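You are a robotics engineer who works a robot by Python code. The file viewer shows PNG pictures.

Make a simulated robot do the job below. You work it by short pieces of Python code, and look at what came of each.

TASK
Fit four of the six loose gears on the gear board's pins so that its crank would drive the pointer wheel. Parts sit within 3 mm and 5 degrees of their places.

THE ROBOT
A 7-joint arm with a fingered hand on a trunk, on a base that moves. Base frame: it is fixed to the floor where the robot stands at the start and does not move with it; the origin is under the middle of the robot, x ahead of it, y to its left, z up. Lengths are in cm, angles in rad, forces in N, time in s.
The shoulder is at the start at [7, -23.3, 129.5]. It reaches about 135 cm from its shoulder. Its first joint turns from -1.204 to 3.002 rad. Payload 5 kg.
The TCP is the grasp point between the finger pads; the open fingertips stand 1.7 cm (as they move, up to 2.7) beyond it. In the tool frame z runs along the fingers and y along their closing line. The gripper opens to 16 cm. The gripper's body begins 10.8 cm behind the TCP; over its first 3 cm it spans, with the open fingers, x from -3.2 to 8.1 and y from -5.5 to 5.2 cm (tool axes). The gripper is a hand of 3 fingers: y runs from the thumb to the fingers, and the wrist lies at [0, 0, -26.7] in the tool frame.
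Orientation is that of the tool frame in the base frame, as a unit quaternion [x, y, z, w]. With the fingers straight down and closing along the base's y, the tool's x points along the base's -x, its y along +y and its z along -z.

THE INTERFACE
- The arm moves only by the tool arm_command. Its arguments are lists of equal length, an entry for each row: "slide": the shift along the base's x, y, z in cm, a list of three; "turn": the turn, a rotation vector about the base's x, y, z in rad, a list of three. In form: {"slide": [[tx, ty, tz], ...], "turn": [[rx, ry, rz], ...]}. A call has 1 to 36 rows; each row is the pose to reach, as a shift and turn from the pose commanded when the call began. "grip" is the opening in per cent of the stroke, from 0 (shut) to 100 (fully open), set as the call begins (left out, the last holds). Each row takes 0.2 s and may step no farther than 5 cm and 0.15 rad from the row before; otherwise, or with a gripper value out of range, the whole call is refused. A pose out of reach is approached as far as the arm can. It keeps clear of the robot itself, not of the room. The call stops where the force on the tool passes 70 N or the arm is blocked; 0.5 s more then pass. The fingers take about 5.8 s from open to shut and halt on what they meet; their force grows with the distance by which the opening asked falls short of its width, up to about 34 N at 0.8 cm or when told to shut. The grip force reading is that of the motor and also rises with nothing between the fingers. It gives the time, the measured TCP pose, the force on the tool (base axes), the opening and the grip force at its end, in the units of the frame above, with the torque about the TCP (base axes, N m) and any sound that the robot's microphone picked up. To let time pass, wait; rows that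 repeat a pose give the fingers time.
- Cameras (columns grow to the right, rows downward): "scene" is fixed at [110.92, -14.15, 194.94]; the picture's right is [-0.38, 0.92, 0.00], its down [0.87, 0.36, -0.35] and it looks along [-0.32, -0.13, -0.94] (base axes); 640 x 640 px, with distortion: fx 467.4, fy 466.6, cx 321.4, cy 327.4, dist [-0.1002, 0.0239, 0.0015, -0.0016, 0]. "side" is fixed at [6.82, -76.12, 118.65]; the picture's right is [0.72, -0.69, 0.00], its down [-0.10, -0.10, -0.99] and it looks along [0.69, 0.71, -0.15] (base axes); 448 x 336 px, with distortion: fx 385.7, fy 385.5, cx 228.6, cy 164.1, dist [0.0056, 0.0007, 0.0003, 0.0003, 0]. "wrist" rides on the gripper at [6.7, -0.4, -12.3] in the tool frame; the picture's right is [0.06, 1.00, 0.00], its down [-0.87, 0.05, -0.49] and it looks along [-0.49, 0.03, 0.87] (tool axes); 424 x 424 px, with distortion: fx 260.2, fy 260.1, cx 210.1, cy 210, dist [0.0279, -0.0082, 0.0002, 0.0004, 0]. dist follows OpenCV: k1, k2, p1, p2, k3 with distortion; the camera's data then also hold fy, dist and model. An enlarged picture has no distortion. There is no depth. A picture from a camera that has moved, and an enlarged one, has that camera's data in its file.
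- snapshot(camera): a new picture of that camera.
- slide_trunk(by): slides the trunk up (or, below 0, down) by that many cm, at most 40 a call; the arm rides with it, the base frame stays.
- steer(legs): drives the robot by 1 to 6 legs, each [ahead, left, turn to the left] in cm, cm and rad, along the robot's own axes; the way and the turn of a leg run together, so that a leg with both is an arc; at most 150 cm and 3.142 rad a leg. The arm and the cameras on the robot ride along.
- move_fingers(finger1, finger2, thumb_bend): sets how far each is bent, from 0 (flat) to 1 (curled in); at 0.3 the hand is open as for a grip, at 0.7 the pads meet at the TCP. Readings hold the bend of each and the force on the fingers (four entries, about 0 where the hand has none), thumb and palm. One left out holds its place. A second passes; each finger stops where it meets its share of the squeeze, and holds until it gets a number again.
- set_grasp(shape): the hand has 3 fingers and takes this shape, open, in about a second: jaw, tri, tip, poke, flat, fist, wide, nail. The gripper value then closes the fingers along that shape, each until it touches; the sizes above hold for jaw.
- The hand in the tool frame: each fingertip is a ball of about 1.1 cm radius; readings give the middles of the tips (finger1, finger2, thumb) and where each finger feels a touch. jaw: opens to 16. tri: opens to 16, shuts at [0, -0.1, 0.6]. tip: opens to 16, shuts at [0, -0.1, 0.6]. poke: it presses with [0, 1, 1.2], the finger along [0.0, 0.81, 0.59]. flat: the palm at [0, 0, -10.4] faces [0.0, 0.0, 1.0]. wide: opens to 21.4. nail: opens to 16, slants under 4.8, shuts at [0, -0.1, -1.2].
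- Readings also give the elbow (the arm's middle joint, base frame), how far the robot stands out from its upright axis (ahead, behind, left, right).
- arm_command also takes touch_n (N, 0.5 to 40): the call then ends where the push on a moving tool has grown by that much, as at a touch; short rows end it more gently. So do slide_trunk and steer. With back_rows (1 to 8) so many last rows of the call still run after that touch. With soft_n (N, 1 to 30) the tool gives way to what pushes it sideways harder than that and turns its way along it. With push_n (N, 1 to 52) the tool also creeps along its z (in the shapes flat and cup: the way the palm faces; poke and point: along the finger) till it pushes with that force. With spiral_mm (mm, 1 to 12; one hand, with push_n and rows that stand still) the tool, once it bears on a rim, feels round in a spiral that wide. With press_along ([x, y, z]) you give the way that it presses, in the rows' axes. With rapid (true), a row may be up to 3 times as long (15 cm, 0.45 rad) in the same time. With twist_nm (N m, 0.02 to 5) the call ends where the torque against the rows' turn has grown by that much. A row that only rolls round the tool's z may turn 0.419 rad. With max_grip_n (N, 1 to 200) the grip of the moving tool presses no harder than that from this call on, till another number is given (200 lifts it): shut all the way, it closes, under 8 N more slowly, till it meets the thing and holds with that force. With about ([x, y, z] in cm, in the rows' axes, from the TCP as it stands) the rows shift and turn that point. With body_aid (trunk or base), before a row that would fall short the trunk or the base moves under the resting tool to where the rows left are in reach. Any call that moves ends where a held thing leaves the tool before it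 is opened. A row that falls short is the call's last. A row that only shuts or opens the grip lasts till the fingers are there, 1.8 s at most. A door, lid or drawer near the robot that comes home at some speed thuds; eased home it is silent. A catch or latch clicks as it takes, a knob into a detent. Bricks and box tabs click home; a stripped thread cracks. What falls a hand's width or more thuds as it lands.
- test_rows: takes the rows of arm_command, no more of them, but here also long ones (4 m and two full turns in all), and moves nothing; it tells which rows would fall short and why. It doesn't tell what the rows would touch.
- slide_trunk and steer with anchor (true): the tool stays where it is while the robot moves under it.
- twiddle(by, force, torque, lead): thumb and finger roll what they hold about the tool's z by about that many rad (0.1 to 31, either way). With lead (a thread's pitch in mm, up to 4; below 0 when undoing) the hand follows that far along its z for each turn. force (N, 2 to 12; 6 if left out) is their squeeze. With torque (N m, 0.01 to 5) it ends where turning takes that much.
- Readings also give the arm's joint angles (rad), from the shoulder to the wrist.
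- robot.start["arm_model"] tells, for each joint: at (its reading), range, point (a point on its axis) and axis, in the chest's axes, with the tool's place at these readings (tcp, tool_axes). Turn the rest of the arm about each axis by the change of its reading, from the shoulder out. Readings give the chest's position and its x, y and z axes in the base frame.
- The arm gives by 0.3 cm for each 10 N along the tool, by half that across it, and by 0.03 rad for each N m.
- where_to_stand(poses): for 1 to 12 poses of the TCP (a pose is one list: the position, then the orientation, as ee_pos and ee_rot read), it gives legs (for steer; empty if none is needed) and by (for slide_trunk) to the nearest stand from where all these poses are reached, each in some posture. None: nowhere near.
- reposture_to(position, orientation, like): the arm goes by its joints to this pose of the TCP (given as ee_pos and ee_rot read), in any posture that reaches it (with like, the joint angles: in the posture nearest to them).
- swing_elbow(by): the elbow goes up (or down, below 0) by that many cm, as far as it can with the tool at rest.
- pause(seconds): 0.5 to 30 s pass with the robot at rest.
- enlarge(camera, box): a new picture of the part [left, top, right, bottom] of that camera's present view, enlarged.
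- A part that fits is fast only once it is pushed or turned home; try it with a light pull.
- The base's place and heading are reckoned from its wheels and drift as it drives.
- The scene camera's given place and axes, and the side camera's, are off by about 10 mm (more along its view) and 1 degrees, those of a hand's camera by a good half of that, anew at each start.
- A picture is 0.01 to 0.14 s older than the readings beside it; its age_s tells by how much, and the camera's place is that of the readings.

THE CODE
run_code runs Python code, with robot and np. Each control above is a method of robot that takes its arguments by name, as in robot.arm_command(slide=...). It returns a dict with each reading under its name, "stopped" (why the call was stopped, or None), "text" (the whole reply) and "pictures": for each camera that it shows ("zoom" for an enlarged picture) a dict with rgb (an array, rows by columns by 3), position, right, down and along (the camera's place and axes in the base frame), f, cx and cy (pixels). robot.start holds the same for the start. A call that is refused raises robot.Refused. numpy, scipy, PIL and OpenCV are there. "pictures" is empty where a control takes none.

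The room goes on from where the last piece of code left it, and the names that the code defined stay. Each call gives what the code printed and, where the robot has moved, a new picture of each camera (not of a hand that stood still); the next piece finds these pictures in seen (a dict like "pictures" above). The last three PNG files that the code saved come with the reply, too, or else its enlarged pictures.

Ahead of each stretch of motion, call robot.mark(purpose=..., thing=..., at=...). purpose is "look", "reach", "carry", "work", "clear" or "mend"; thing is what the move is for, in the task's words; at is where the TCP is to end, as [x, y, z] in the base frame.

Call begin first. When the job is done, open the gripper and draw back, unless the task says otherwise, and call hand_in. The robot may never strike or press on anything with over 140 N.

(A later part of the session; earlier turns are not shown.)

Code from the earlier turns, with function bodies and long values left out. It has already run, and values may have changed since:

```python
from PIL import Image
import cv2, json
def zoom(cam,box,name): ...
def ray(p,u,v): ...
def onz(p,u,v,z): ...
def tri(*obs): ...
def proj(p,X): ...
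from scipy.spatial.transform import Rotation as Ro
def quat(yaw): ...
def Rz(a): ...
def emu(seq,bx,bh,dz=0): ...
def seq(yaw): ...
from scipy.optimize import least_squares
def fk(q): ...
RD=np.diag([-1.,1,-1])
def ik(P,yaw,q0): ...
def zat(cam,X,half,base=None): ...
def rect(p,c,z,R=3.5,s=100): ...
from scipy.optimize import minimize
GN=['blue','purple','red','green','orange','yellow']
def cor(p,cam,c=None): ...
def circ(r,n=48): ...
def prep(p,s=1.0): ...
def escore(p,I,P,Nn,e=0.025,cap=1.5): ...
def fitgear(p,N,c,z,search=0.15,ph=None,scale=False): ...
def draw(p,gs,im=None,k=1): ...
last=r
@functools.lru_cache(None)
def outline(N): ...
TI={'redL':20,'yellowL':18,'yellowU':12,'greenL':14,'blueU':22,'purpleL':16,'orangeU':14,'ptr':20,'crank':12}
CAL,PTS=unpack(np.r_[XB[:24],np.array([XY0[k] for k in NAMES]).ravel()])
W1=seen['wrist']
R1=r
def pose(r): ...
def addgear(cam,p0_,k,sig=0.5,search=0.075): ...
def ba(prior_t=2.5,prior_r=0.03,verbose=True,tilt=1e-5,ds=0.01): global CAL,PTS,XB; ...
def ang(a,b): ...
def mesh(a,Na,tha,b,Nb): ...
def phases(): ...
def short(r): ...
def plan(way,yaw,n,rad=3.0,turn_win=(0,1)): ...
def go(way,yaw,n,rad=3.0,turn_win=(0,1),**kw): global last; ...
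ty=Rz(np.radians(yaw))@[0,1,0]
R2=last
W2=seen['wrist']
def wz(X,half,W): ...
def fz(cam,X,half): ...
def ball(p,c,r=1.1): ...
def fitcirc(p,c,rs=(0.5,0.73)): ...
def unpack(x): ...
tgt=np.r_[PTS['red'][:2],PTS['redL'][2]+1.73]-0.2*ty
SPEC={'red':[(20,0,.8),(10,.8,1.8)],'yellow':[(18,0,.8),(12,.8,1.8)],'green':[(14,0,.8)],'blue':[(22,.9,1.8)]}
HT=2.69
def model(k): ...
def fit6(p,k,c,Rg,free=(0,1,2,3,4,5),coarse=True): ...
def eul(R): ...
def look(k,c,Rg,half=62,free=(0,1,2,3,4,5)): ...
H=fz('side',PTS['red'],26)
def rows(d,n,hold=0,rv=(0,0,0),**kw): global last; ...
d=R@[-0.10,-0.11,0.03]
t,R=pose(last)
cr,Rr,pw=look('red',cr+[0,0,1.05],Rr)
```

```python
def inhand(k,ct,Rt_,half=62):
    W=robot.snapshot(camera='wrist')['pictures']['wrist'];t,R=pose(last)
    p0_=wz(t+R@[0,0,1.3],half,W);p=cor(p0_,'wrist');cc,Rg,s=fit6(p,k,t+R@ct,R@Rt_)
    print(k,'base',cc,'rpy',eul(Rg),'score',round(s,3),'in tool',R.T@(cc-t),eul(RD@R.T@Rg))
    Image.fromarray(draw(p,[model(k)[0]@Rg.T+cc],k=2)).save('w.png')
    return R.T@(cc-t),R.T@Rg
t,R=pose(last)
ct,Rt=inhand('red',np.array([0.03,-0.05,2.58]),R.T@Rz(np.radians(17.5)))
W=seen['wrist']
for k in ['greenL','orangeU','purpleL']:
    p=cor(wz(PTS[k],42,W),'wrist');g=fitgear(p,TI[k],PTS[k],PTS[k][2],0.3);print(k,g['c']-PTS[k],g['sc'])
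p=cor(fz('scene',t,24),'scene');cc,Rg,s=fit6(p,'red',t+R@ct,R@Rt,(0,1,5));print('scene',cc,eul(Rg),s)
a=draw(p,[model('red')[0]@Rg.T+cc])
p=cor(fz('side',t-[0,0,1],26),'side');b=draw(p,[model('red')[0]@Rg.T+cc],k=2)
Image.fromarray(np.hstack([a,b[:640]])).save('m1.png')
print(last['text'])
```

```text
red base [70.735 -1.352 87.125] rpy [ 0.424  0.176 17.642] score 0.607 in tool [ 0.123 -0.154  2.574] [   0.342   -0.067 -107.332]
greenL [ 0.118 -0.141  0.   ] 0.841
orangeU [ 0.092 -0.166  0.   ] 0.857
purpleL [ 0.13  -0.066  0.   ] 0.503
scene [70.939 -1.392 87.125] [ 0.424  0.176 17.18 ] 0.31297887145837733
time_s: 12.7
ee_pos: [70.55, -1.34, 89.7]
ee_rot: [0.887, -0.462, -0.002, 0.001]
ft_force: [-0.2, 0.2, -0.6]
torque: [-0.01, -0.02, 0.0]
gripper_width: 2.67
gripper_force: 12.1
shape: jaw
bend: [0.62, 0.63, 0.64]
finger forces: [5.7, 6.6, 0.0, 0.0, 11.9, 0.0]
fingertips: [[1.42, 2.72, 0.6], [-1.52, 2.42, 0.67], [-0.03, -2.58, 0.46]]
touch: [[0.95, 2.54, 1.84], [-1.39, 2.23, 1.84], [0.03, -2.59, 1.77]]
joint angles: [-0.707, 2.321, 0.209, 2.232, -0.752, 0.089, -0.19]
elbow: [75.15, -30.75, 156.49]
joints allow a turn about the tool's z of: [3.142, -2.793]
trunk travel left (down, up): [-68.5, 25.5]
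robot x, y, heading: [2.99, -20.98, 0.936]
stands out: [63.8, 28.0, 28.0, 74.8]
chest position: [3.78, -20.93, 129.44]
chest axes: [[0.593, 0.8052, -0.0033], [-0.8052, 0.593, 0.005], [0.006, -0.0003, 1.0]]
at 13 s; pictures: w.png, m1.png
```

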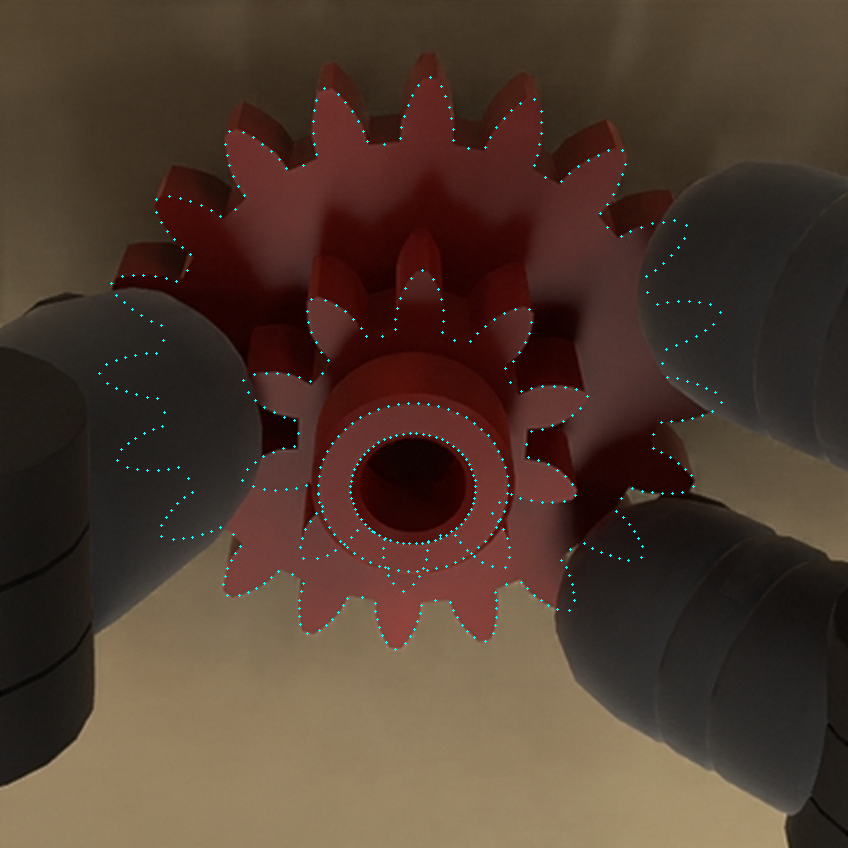

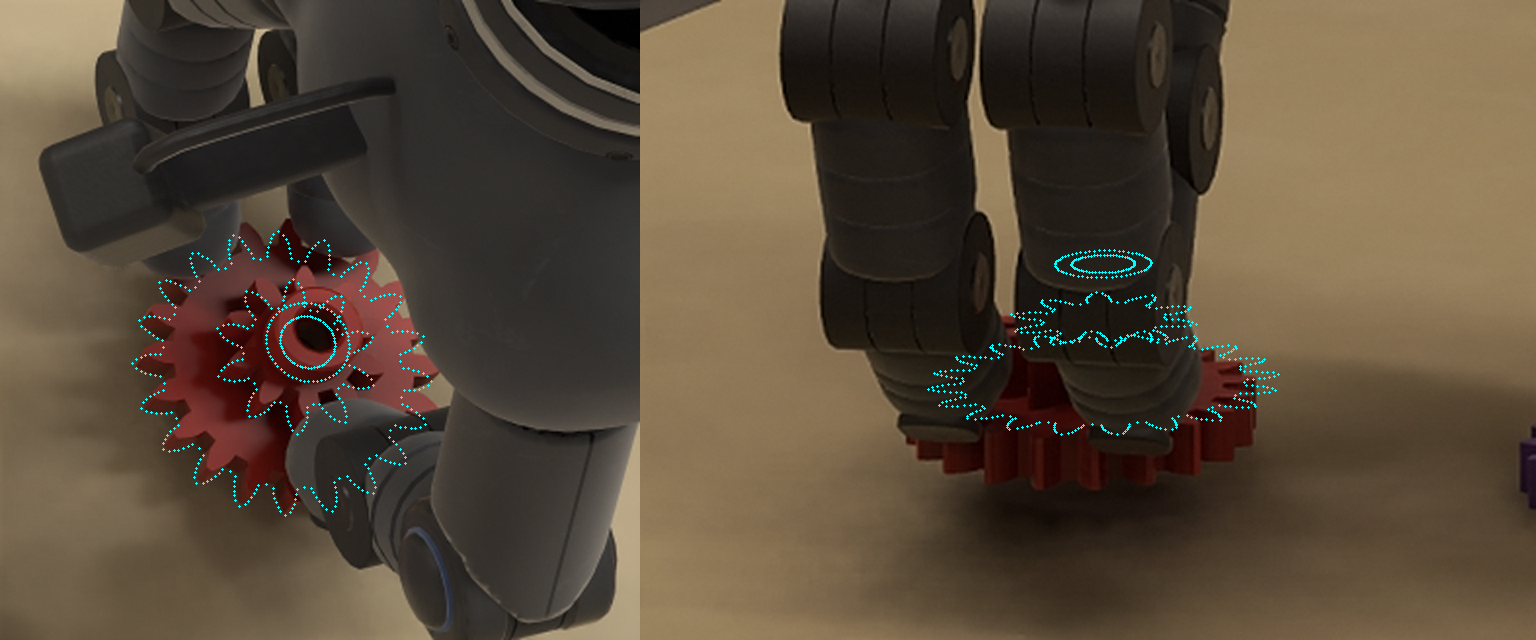

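```python
for rr,W in [(robot.start,robot.start['pictures']['wrist']),(R1,W1),(R2,W2),(last,seen['wrist']),(last,pw),(last,robot.snapshot(camera='wrist')['pictures']['wrist'])]:
    t,R=pose(rr);Rc=np.c_[W['right'],W['down'],W['along']]
    p_,R_,_=fk(rr['joint angles']);A=np.array(rr['chest axes']).T
    print(R.T@(W['position']-t),eul(R.T@Rc),'fk-ee',A@p_+rr['chest position']-t)
c1=robot.enlarge(camera='wrist',box=[160,130,280,250])['pictures']['zoom']
p=cor(c1,'wrist');t,R=pose(last)
cc,Rg,s=fit6(p,'red',t+R@ct,R@Rt);Rc=np.c_[p['right'],p['down'],p['along']];print(Rc.T@(cc-p['position']),eul(Rc.T@Rg),s)
```

```text
[  6.534  -0.344 -12.226] [-29.46    0.144  86.452] fk-ee [-0.062  0.768  0.552]
[  6.646  -0.255 -12.283] [-29.4    -0.15   86.627] fk-ee [-0.778  0.228  0.509]
[  6.539  -0.378 -12.32 ] [-29.521   0.03   86.593] fk-ee [-0.416  0.291  0.46 ]
[  6.594  -0.495 -12.259] [-29.298   0.043  86.348] fk-ee [-0.341  0.23   0.277]
[  6.594  -0.495 -12.259] [-29.298   0.043  86.348] fk-ee [-0.341  0.23   0.277]
[  6.594  -0.495 -12.259] [-29.298   0.043  86.348] fk-ee [-0.341  0.23   0.277]
[ 0.18  -1.73  16.254] [ 151.976   10.014 -161.604] 0.6058941888049988
at 13 s; pictures: 167_zoom.png
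```

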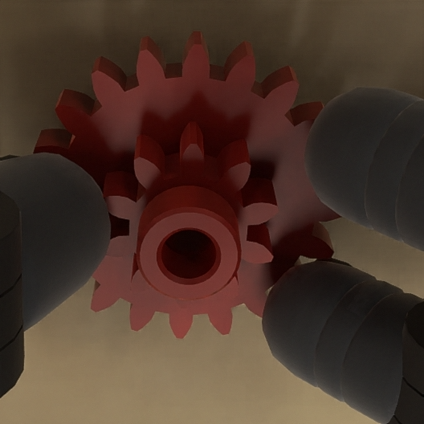

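```python
PH=phases();print(PH)
rl=mesh('crank',12,PH['crank'],'p1',20);print(rl)
ct=np.array([0.08,-0.06,2.57]);rel=17.5-124.97
yaw=rl+18+36-rel;print(yaw)
tgt=np.r_[PTS['p1'][:2],91.6]-Rz(np.radians(yaw))@RD@ct
t,R=pose(last)
robot.mark(purpose='carry',thing='red gear',at=tgt.tolist())
go([np.r_[t[:2],98.5],np.r_[tgt[:2],99],tgt],yaw,22,rad=5,turn_win=(0.08,0.85))
```

```text
{'redL': 16.95, 'yellowL': 15.44, 'yellowU': 5.51, 'greenL': 2.44, 'blueU': 15.8, 'purpleL': 20.66, 'orangeU': 3.26, 'ptr': 14.35, 'crank': 18.98, 'redU': 16.91}
13.87492903894396
175.34492903894397
t 17.3 pos [ 95.34 -12.11  93.9 ] rpy [  0.344   0.014 175.414] F [0.2, 0.4, -0.4] T [0.01, -0.01, -0.02] w 2.67 gf 12.2 ff [5.6, 6.4, 0.0, 0.1, 11.8, 0.0] tips [[1.42, 2.72, 0.6], [-1.46, 2.35, 0.73], [-0.03, -2.58, 0.46]] stop None
{'touch': [[0.89, 2.53, 1.86], [-1.45, 2.21, 1.79], [0.02, -2.53, 1.85]], "joints allow a turn about the tool's z of": [4.712, -1.571]}
[-0.524, 2.26, -0.133, 1.817, -0.71, 0.394, -1.546]
at 17 s; pictures: scene, wrist, side
```

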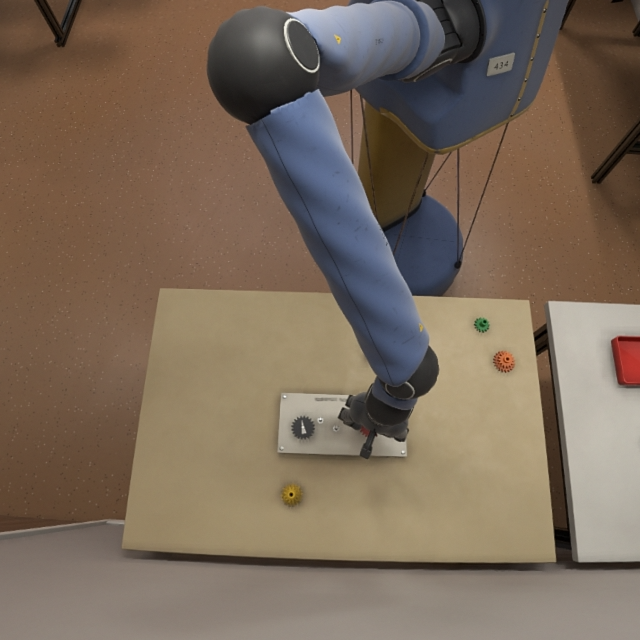

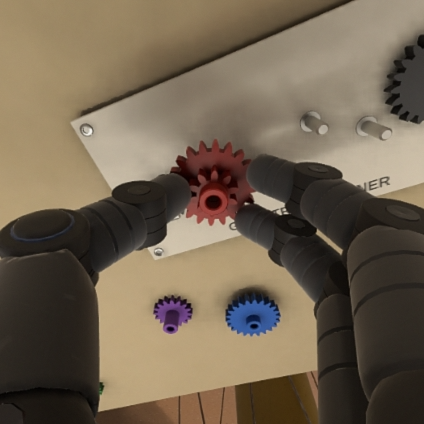

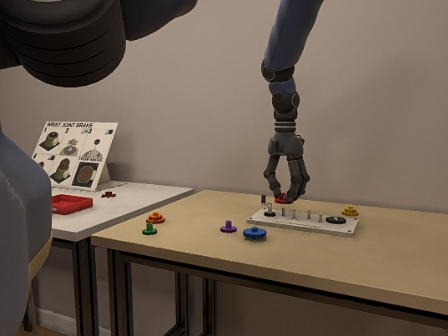

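```python
def fitring(p,c,rs,search=0.3):
    P=np.vstack([circ(r_)[0] for r_ in rs]);Nn=np.vstack([circ(1)[1]]*len(rs))
    I=prep(p,1.8);g=np.arange(-search,search+1e-6,0.05)
    f=lambda x,I,e:-escore(p,I,P+[x[0],x[1],c[2]],Nn,e,1.5)
    x=np.array(min((f((c[0]+a,c[1]+b),I,0.04),(c[0]+a,c[1]+b)) for a in g for b in g)[1]);I=prep(p,0.9)
    s=minimize(f,x,args=(I,0.018),method='Nelder-Mead',options=dict(initial_simplex=np.vstack([x,x+0.02*np.eye(2)]),xatol=1e-3))
    return np.r_[s.x,c[2]],P,-s.fun
def moved(p,x,o):
    q=dict(p);R=cv2.Rodrigues(np.array(x[3:],float))[0]
    q['position']=o+R@(p['position']-o)+x[:3]
    for a in('right','down','along'): q[a]=R@p[a]
    return q
def locate(marks,search=0.3):
    W=robot.snapshot(camera='wrist')['pictures']['wrist'];o=np.array(last['ee_pos'])
    pics={k:cor(wz(PTS[k],55 if k=='ptr' else 36,W),'wrist') for k in marks};x=np.zeros(6)
    for it,se in enumerate([search,0.05]):
        ob=[];ims=[]
        for k in marks:
            p=moved(pics[k],x,o)
            if k in TI:
                g=fitgear(p,TI[k],PTS[k],PTS[k][2],se if it==0 else 0,ph=PH[k]);c=g['c'];ims.append(draw(p,[g]))
            else:
                c,P,s=fitring(p,PTS[k],(.488,.741) if k in GN else {'p':(.28,),'w':(.7,),'s':(.44,.23)}[k[0]],se);ims.append(draw(p,[P+c]))
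            ob.append((k,proj(p,c)[0]))
        f=lambda x:np.r_[np.concatenate([(proj(moved(pics[k],x,o),PTS[k])[0]-uv)/(2 if k[0]=='s' else 1.2) for k,uv in ob]),x[:3]/0.3,x[3:]/0.005]
        x=least_squares(f,x,loss='soft_l1').x
    print('cam shift',x[:3],np.degrees(x[3:]),'res',dict(zip(marks,f(x)[:-6].reshape(-1,2).round(1).tolist())))
    while len(ims)%4: ims.append(ims[0]*0)
    Image.fromarray(np.vstack([np.hstack(ims[i:i+4]) for i in range(0,len(ims),4)])).save('m1.png')
    return x,o
def camR(p): return np.c_[p['right'],p['down'],p['along']]
HELD=(Rc.T@(cc-p['position']),Rc.T@Rg)
def held(k,x=np.zeros(6),o=np.zeros(3),box=[152,122,282,252]):
    global HELD
    p=moved(cor(robot.enlarge(camera='wrist',box=box)['pictures']['zoom'],'wrist'),x,o);Rc=camR(p)
    cc,Rg,s=fit6(p,k,p['position']+Rc@HELD[0],Rc@HELD[1]);HELD=(Rc.T@(cc-p['position']),Rc.T@Rg)
    print(k,'base',cc,'rpy',eul(Rg),'score',round(s,3),'in cam',HELD[0])
    return cc,Rg,draw(p,[model(k)[0]@Rg.T+cc],k=2)
def measure(k,pin,marks):
    x,o=locate(marks);cc,Rg,a=held(k,x,o)
    print('to pin top',PTS[pin]-cc)
    p=cor(fz('side',(PTS[pin]+cc)/2,26),'side');N,z0,z1=SPEC[k][0];O=outline(N)[0]
    O=O[np.linalg.norm(O,axis=1)>N/8+.2]
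    b=draw(p,[(O+[0,0,z0])@Rg.T+cc,(O+[0,0,z1])@Rg.T+cc,(circ(.74,20)[0]+[0,0,HT])@Rg.T+cc,circ(.28,10)[0]+PTS[pin]],k=2.546)
    Image.fromarray(np.hstack([a,b[:848]])).save('w.png')
    return cc,Rg
cc,Rg=measure('red','p1',['p3','w3','p4','w4','s1','s2','purpleL','blueU'])
```

```text
cam shift [-0.278 -0.064  0.021] [ 0.116 -0.045 -0.105] res {'p3': [0.3, -0.7], 'w3': [-0.1, 1.1], 'p4': [0.2, -0.4], 'w4': [-0.3, 0.7], 's1': [-0.5, -0.1], 's2': [-0.3, 0.1], 'purpleL': [-0.0, -0.2], 'blueU': [0.3, -0.2]}
red base [ 95.378 -12.162  91.464] rpy [ 0.341 -0.137 67.818] score 0.633 in cam [ 0.173 -1.732 16.251]
to pin top [ 0.16   0.151 -1.685]
at 17 s; pictures: m1.png, w.png
```

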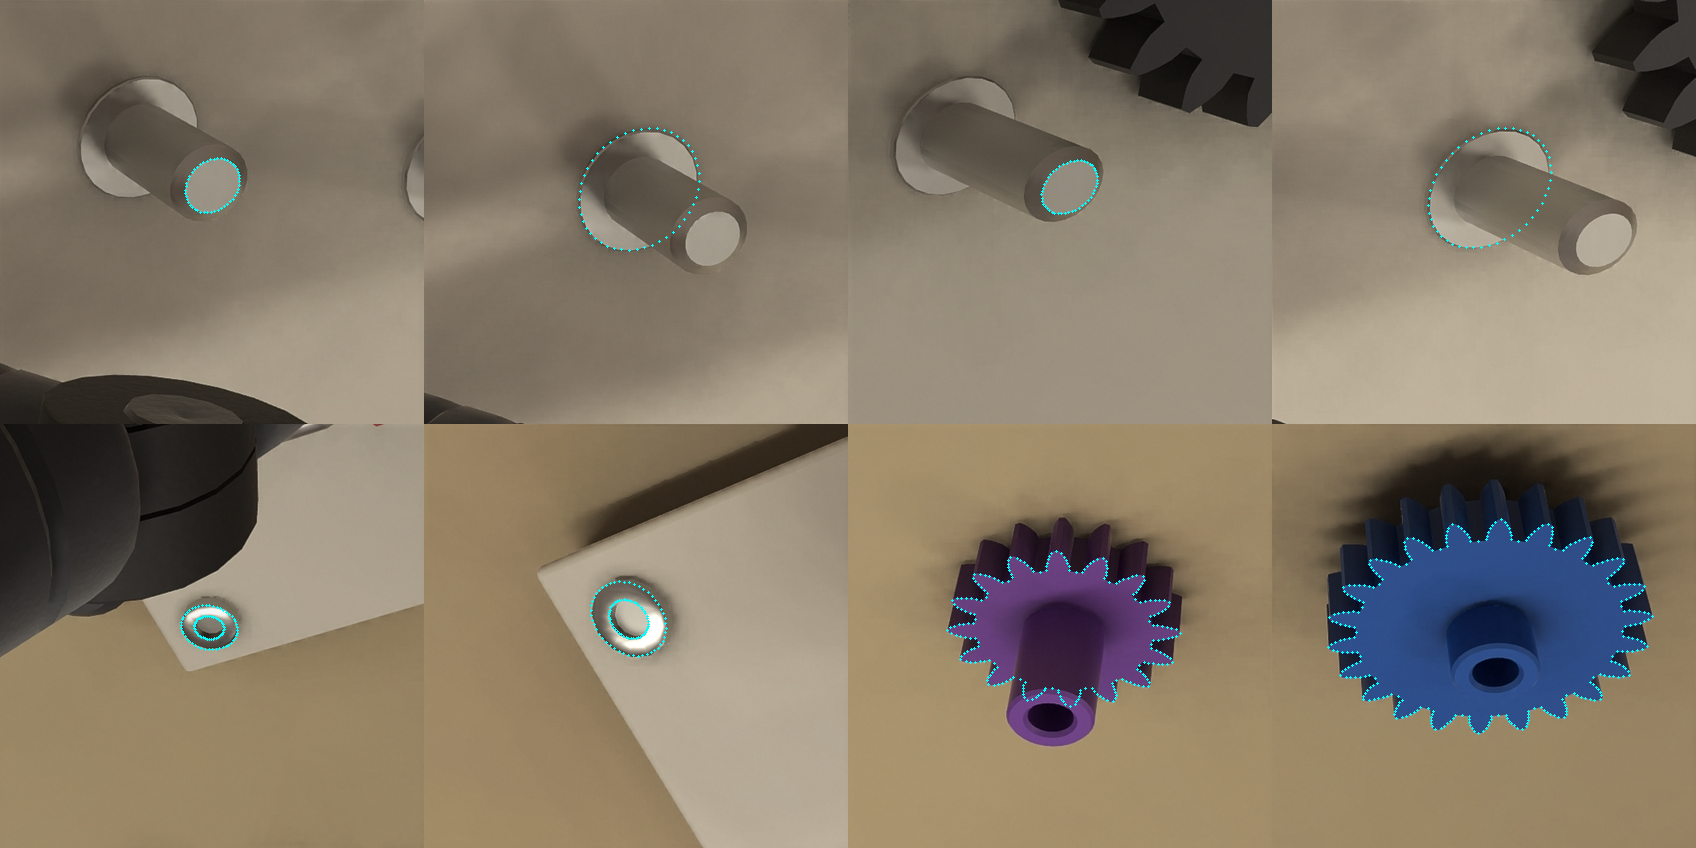

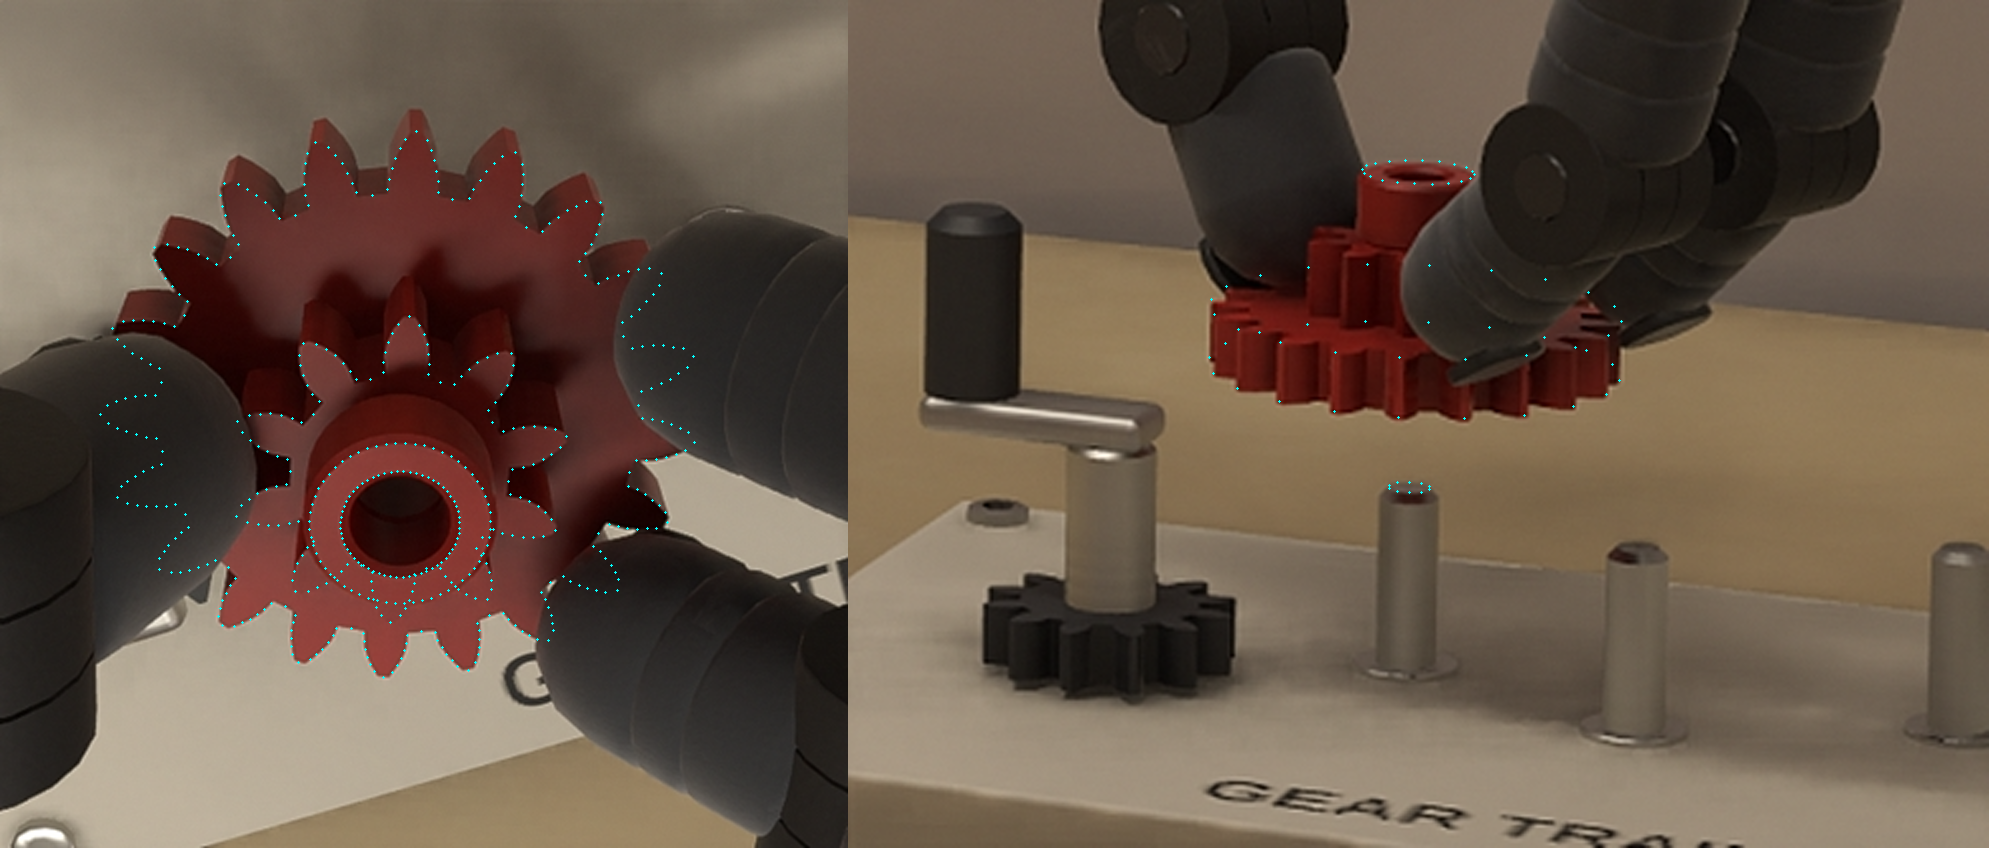

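```python
d=PTS['p1']-cc+[0,0,0.25]
robot.mark(purpose='carry',thing='red gear',at=(np.array(last['ee_pos'])+d-[0,0,2.65]).tolist())
def down(d,n,rv=(0,0,0),**kw):
    global last
    s=np.arange(1,n+1)/n;l=np.clip(s*2,0,1)
    last=robot.arm_command(slide=np.c_[l*d[0],l*d[1],s*d[2]].tolist(),turn=(l[:,None]*np.array(rv,float)).tolist(),**kw);short(last);return last
down(d,5)
cc,Rg=measure('red','p1',['p3','w3','p4','w4','s1','s2','purpleL','blueU'])
```

```text
t 18.8 pos [ 95.82 -11.93  92.49] rpy [  0.344   0.014 175.414] F [0.6, -0.5, 0.6] T [-0.01, 0.0, 0.0] w 2.67 gf 12.6 ff [5.7, 6.4, 0.1, 0.0, 11.8, 0.0] tips [[1.42, 2.72, 0.6], [-1.46, 2.35, 0.73], [-0.03, -2.58, 0.46]] stop None
{'touch': [[0.84, 2.44, 1.83], [-1.35, 2.17, 1.87], [-0.03, -2.6, 1.8]], "joints allow a turn about the tool's z of": [4.712, -1.571]}
cam shift [-0.297 -0.223  0.092] [ 0.047 -0.083 -0.072] res {'p3': [0.3, -0.2], 'w3': [-0.3, 1.6], 'p4': [-0.7, -0.0], 'w4': [1.4, -0.6], 's1': [-0.3, 0.1], 's2': [0.1, -0.1], 'purpleL': [-0.3, 0.2], 'blueU': [0.1, -0.4]}
red base [ 95.662 -12.022  90.028] rpy [ 0.274  0.015 67.866] score 0.629 in cam [ 0.176 -1.731 16.257]
to pin top [-0.124  0.011 -0.25 ]
at 19 s; pictures: scene, wrist, side, m1.png, w.png
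```

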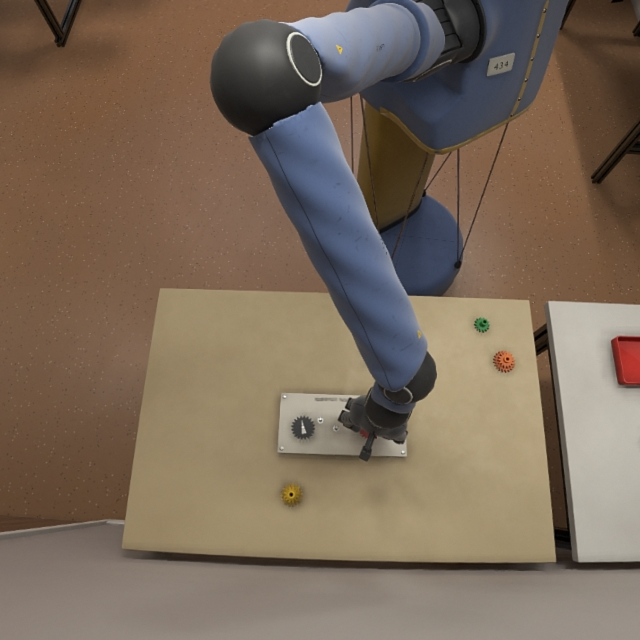

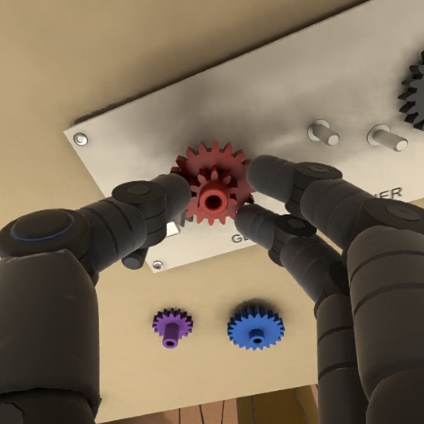

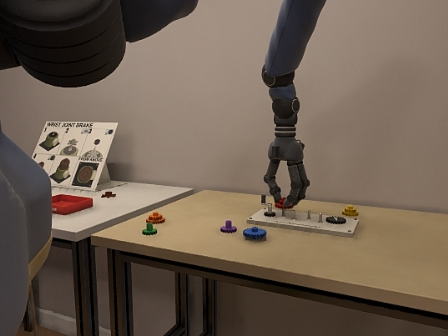

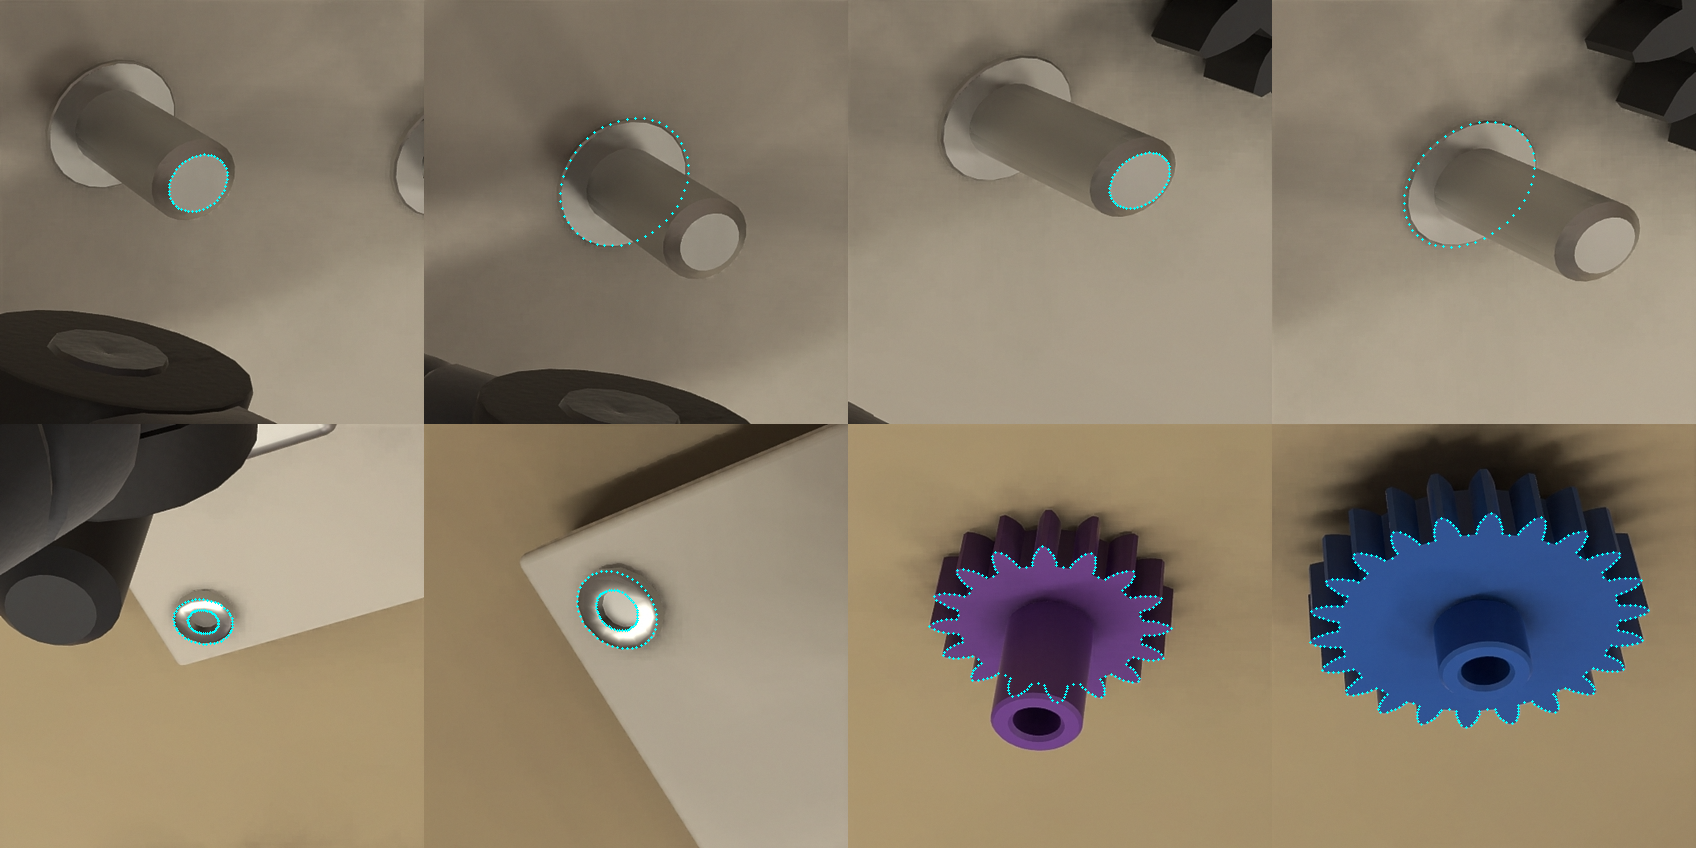

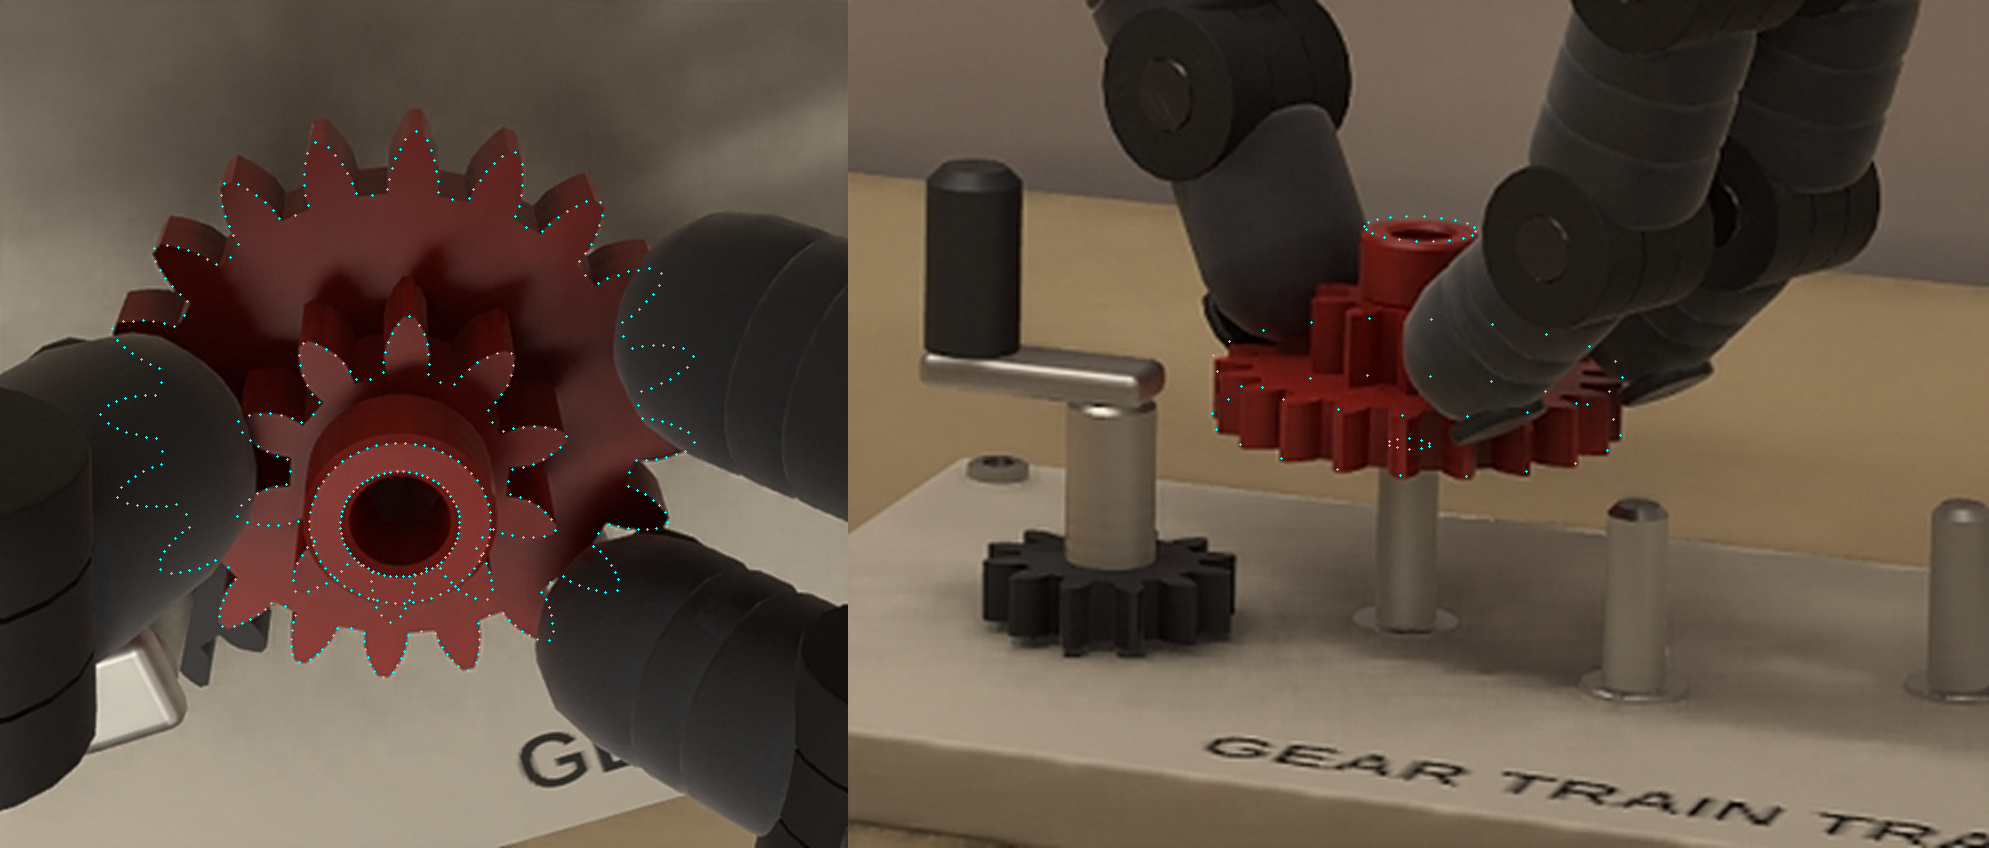

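```python
def insert(dxy,dz,step=0.2,**kw):
    global last
    zs=np.r_[0.04,0.1,np.arange(0.2,dz-0.05,step),dz];l=np.r_[0.6,np.ones(len(zs)-1)]
    last=robot.arm_command(slide=np.c_[l*dxy[0],l*dxy[1],-zs].tolist(),turn=np.zeros((len(zs),3)).tolist(),**kw);short(last)
insert([-0.11,0.01],cc[2]-PTS['w1'][2],touch_n=4)
cc,Rg=measure('red','p1',['p3','w3','w4','s1','s2','purpleL','blueU'])
```

```text
t 22.1 pos [ 95.5  -11.97  89.82] rpy [  0.339   0.128 175.415] F [1.9, 0.9, -0.2] T [-0.01, -0.03, -0.01] w 2.69 gf 12.2 ff [6.0, 6.3, 0.0, 0.1, 12.0, 0.0] tips [[1.42, 2.72, 0.6], [-1.54, 2.43, 0.72], [-0.03, -2.58, 0.46]] stop None
{'touch': [[0.88, 2.45, 1.78], [-1.39, 2.14, 1.79], [0.06, -2.62, 1.82]], "joints allow a turn about the tool's z of": [4.712, -1.571]}
cam shift [-0.215 -0.156  0.138] [ 0.165 -0.128 -0.183] res {'p3': [-0.1, -0.2], 'w3': [1.8, -0.0], 'w4': [-0.8, 0.5], 's1': [-0.5, 0.2], 's2': [-0.5, -0.2], 'purpleL': [0.2, -0.4], 'blueU': [0.5, 0.1]}
red base [ 95.524 -12.014  87.465] rpy [ 0.342 -0.357 67.794] score 0.64 in cam [ 0.182 -1.731 16.248]
to pin top [0.014 0.003 2.313]
at 22 s; pictures: scene, wrist, side, m1.png, w.png
```

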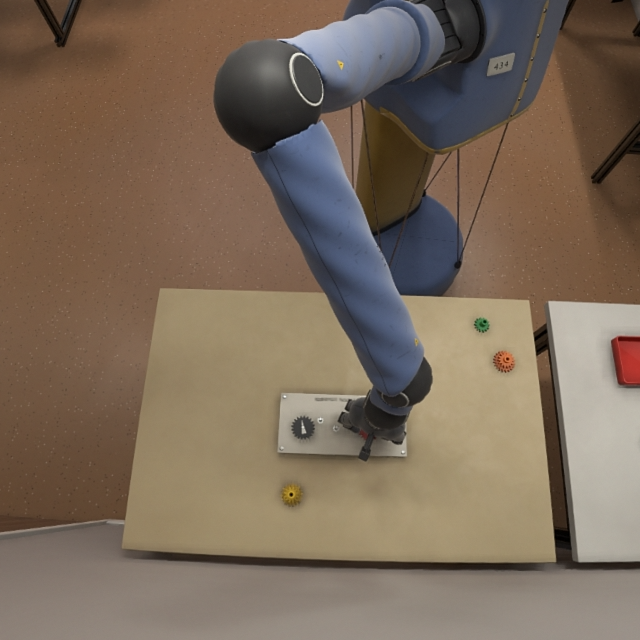

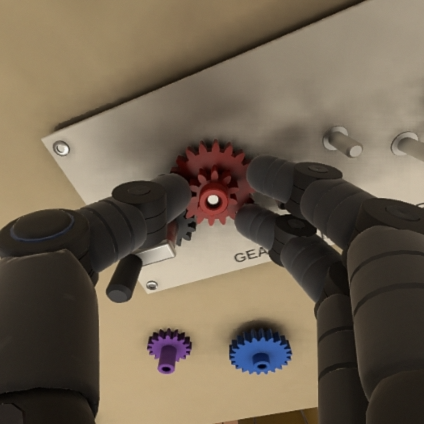

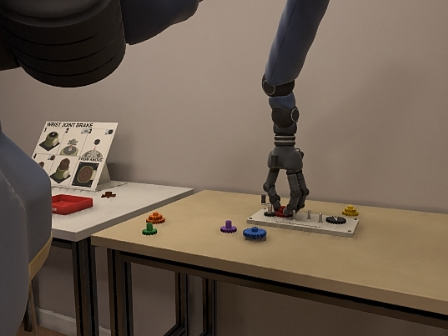

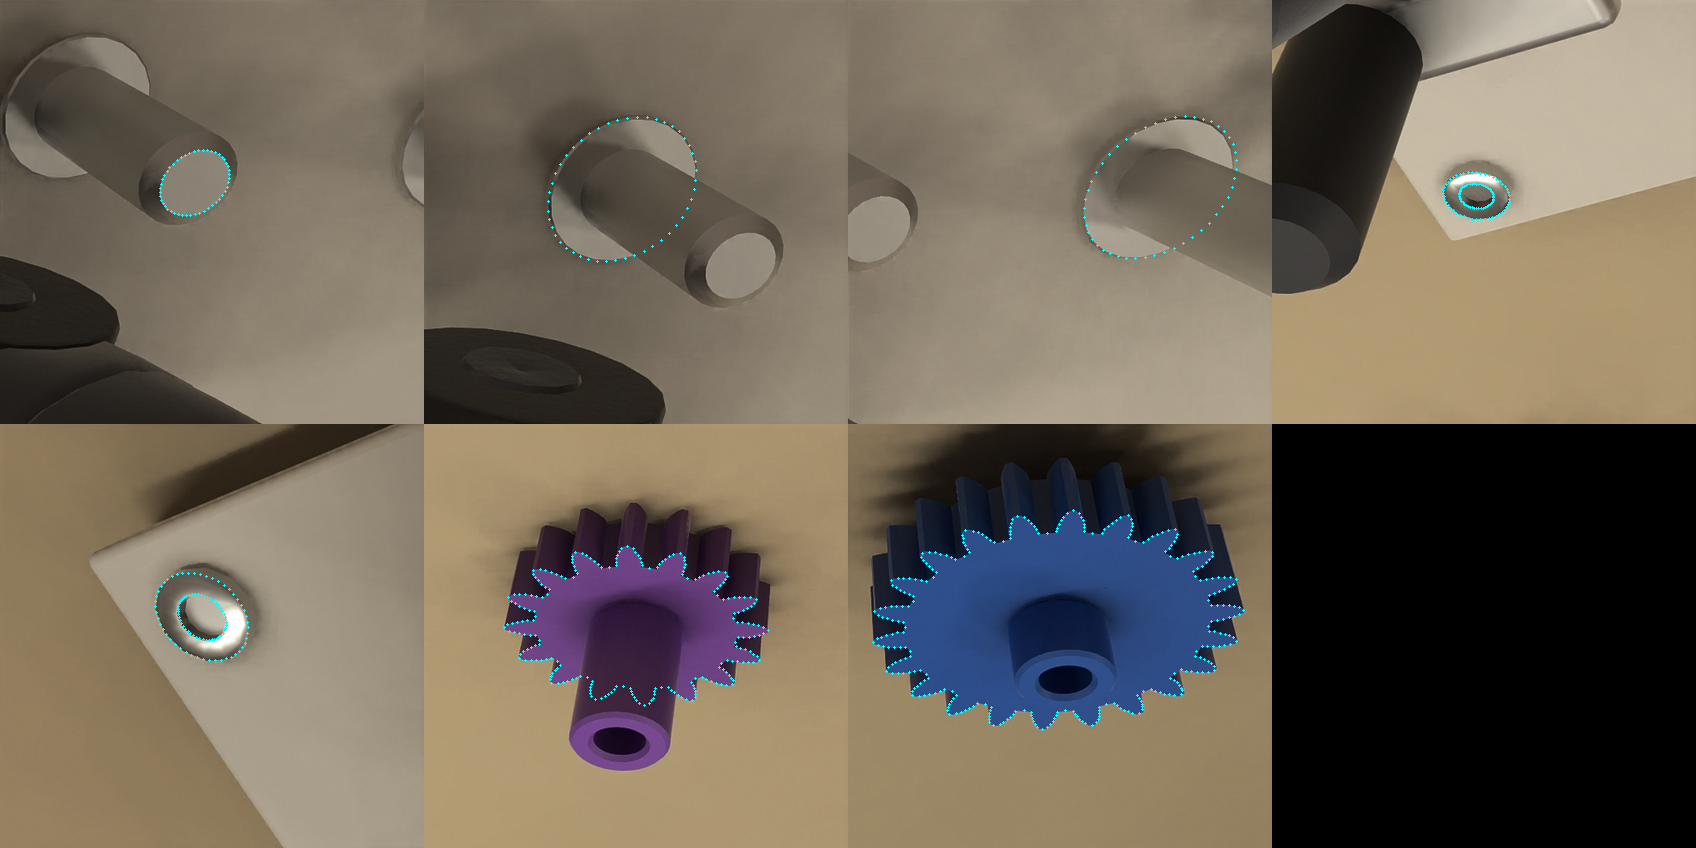

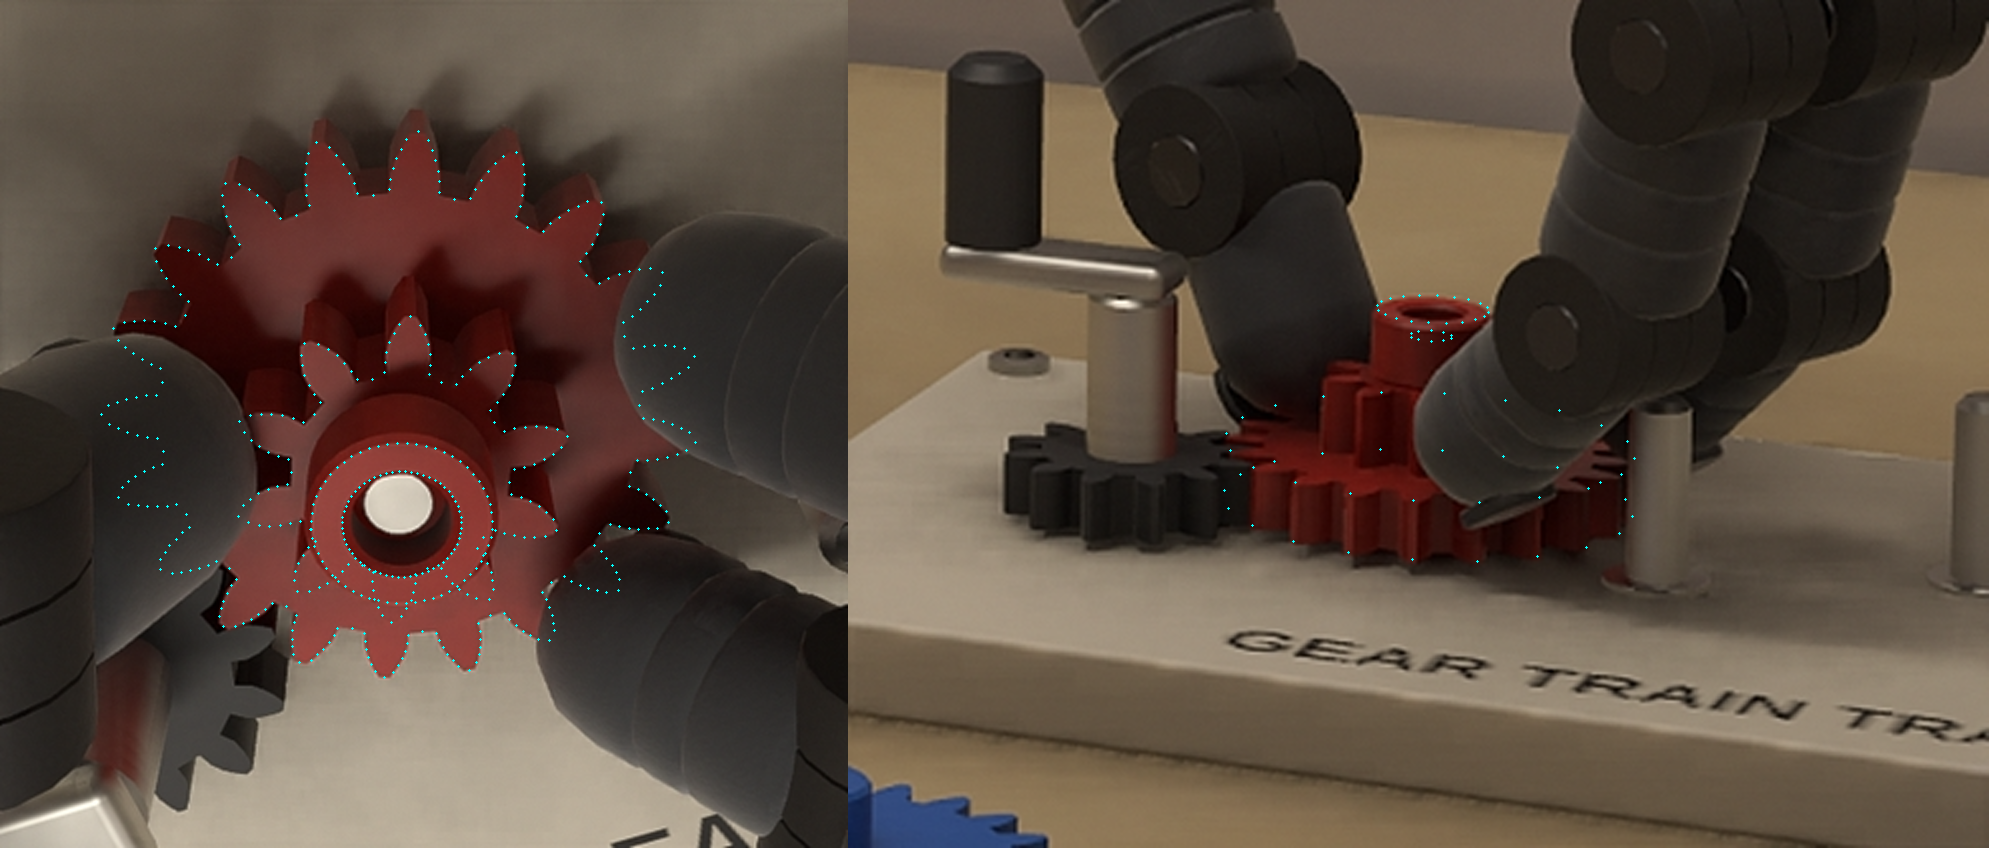

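```python
t,R=pose(last)
robot.mark(purpose='work',thing='red gear',at=(t-[0,0,.2]).tolist())
rows([0,0,-0.2],2,touch_n=3)
robot.mark(purpose='clear',thing='red gear',at=(t-[0,0,.1]).tolist())
rows([0,0,0],1,grip=24)
print(last.get('touch'))
```

```text
t 23.0 pos [ 95.56 -11.82  89.86] rpy [  0.453   0.133 175.3  ] F [-0.2, -1.3, -0.5] T [-0.01, 0.0, -0.03] w 2.73 gf 11.9 ff [6.6, 7.1, 0.0, 0.0, 11.5, 0.1] tips [[1.42, 2.72, 0.6], [-1.54, 2.43, 0.72], [-0.03, -2.58, 0.46]] stop stopped in row 2: the force on the tool changed by as much as was asked; the commanded pose now lies on the row's line, as far along as the tool got
{'touch': [[0.91, 2.45, 1.84], [-1.41, 2.27, 1.82], [0.07, -2.62, 1.78]], "joints allow a turn about the tool's z of": [4.712, -1.571], 'stopped in row 2': "the force on the tool changed by as much as was asked; the commanded pose now lies on the row's line, as far along as the tool got"}
t 24.0 pos [ 95.56 -11.81  89.87] rpy [  0.344   0.014 175.414] F [-0.4, 0.0, -0.1] T [0.02, 0.02, 0.01] w 3.89 gf 0.1 ff [0.1, 0.0, 0.1, 0.0, 0.1, 0.1] tips [[1.49, 3.0, 0.59], [-1.55, 3.02, 0.6], [0.01, -3.07, 0.46]] stop None
{'mean force': [0.9, -0.91, -0.28], "joints allow a turn about the tool's z of": [4.712, -1.571]}
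None
at 24 s; pictures: scene, wrist, side
```

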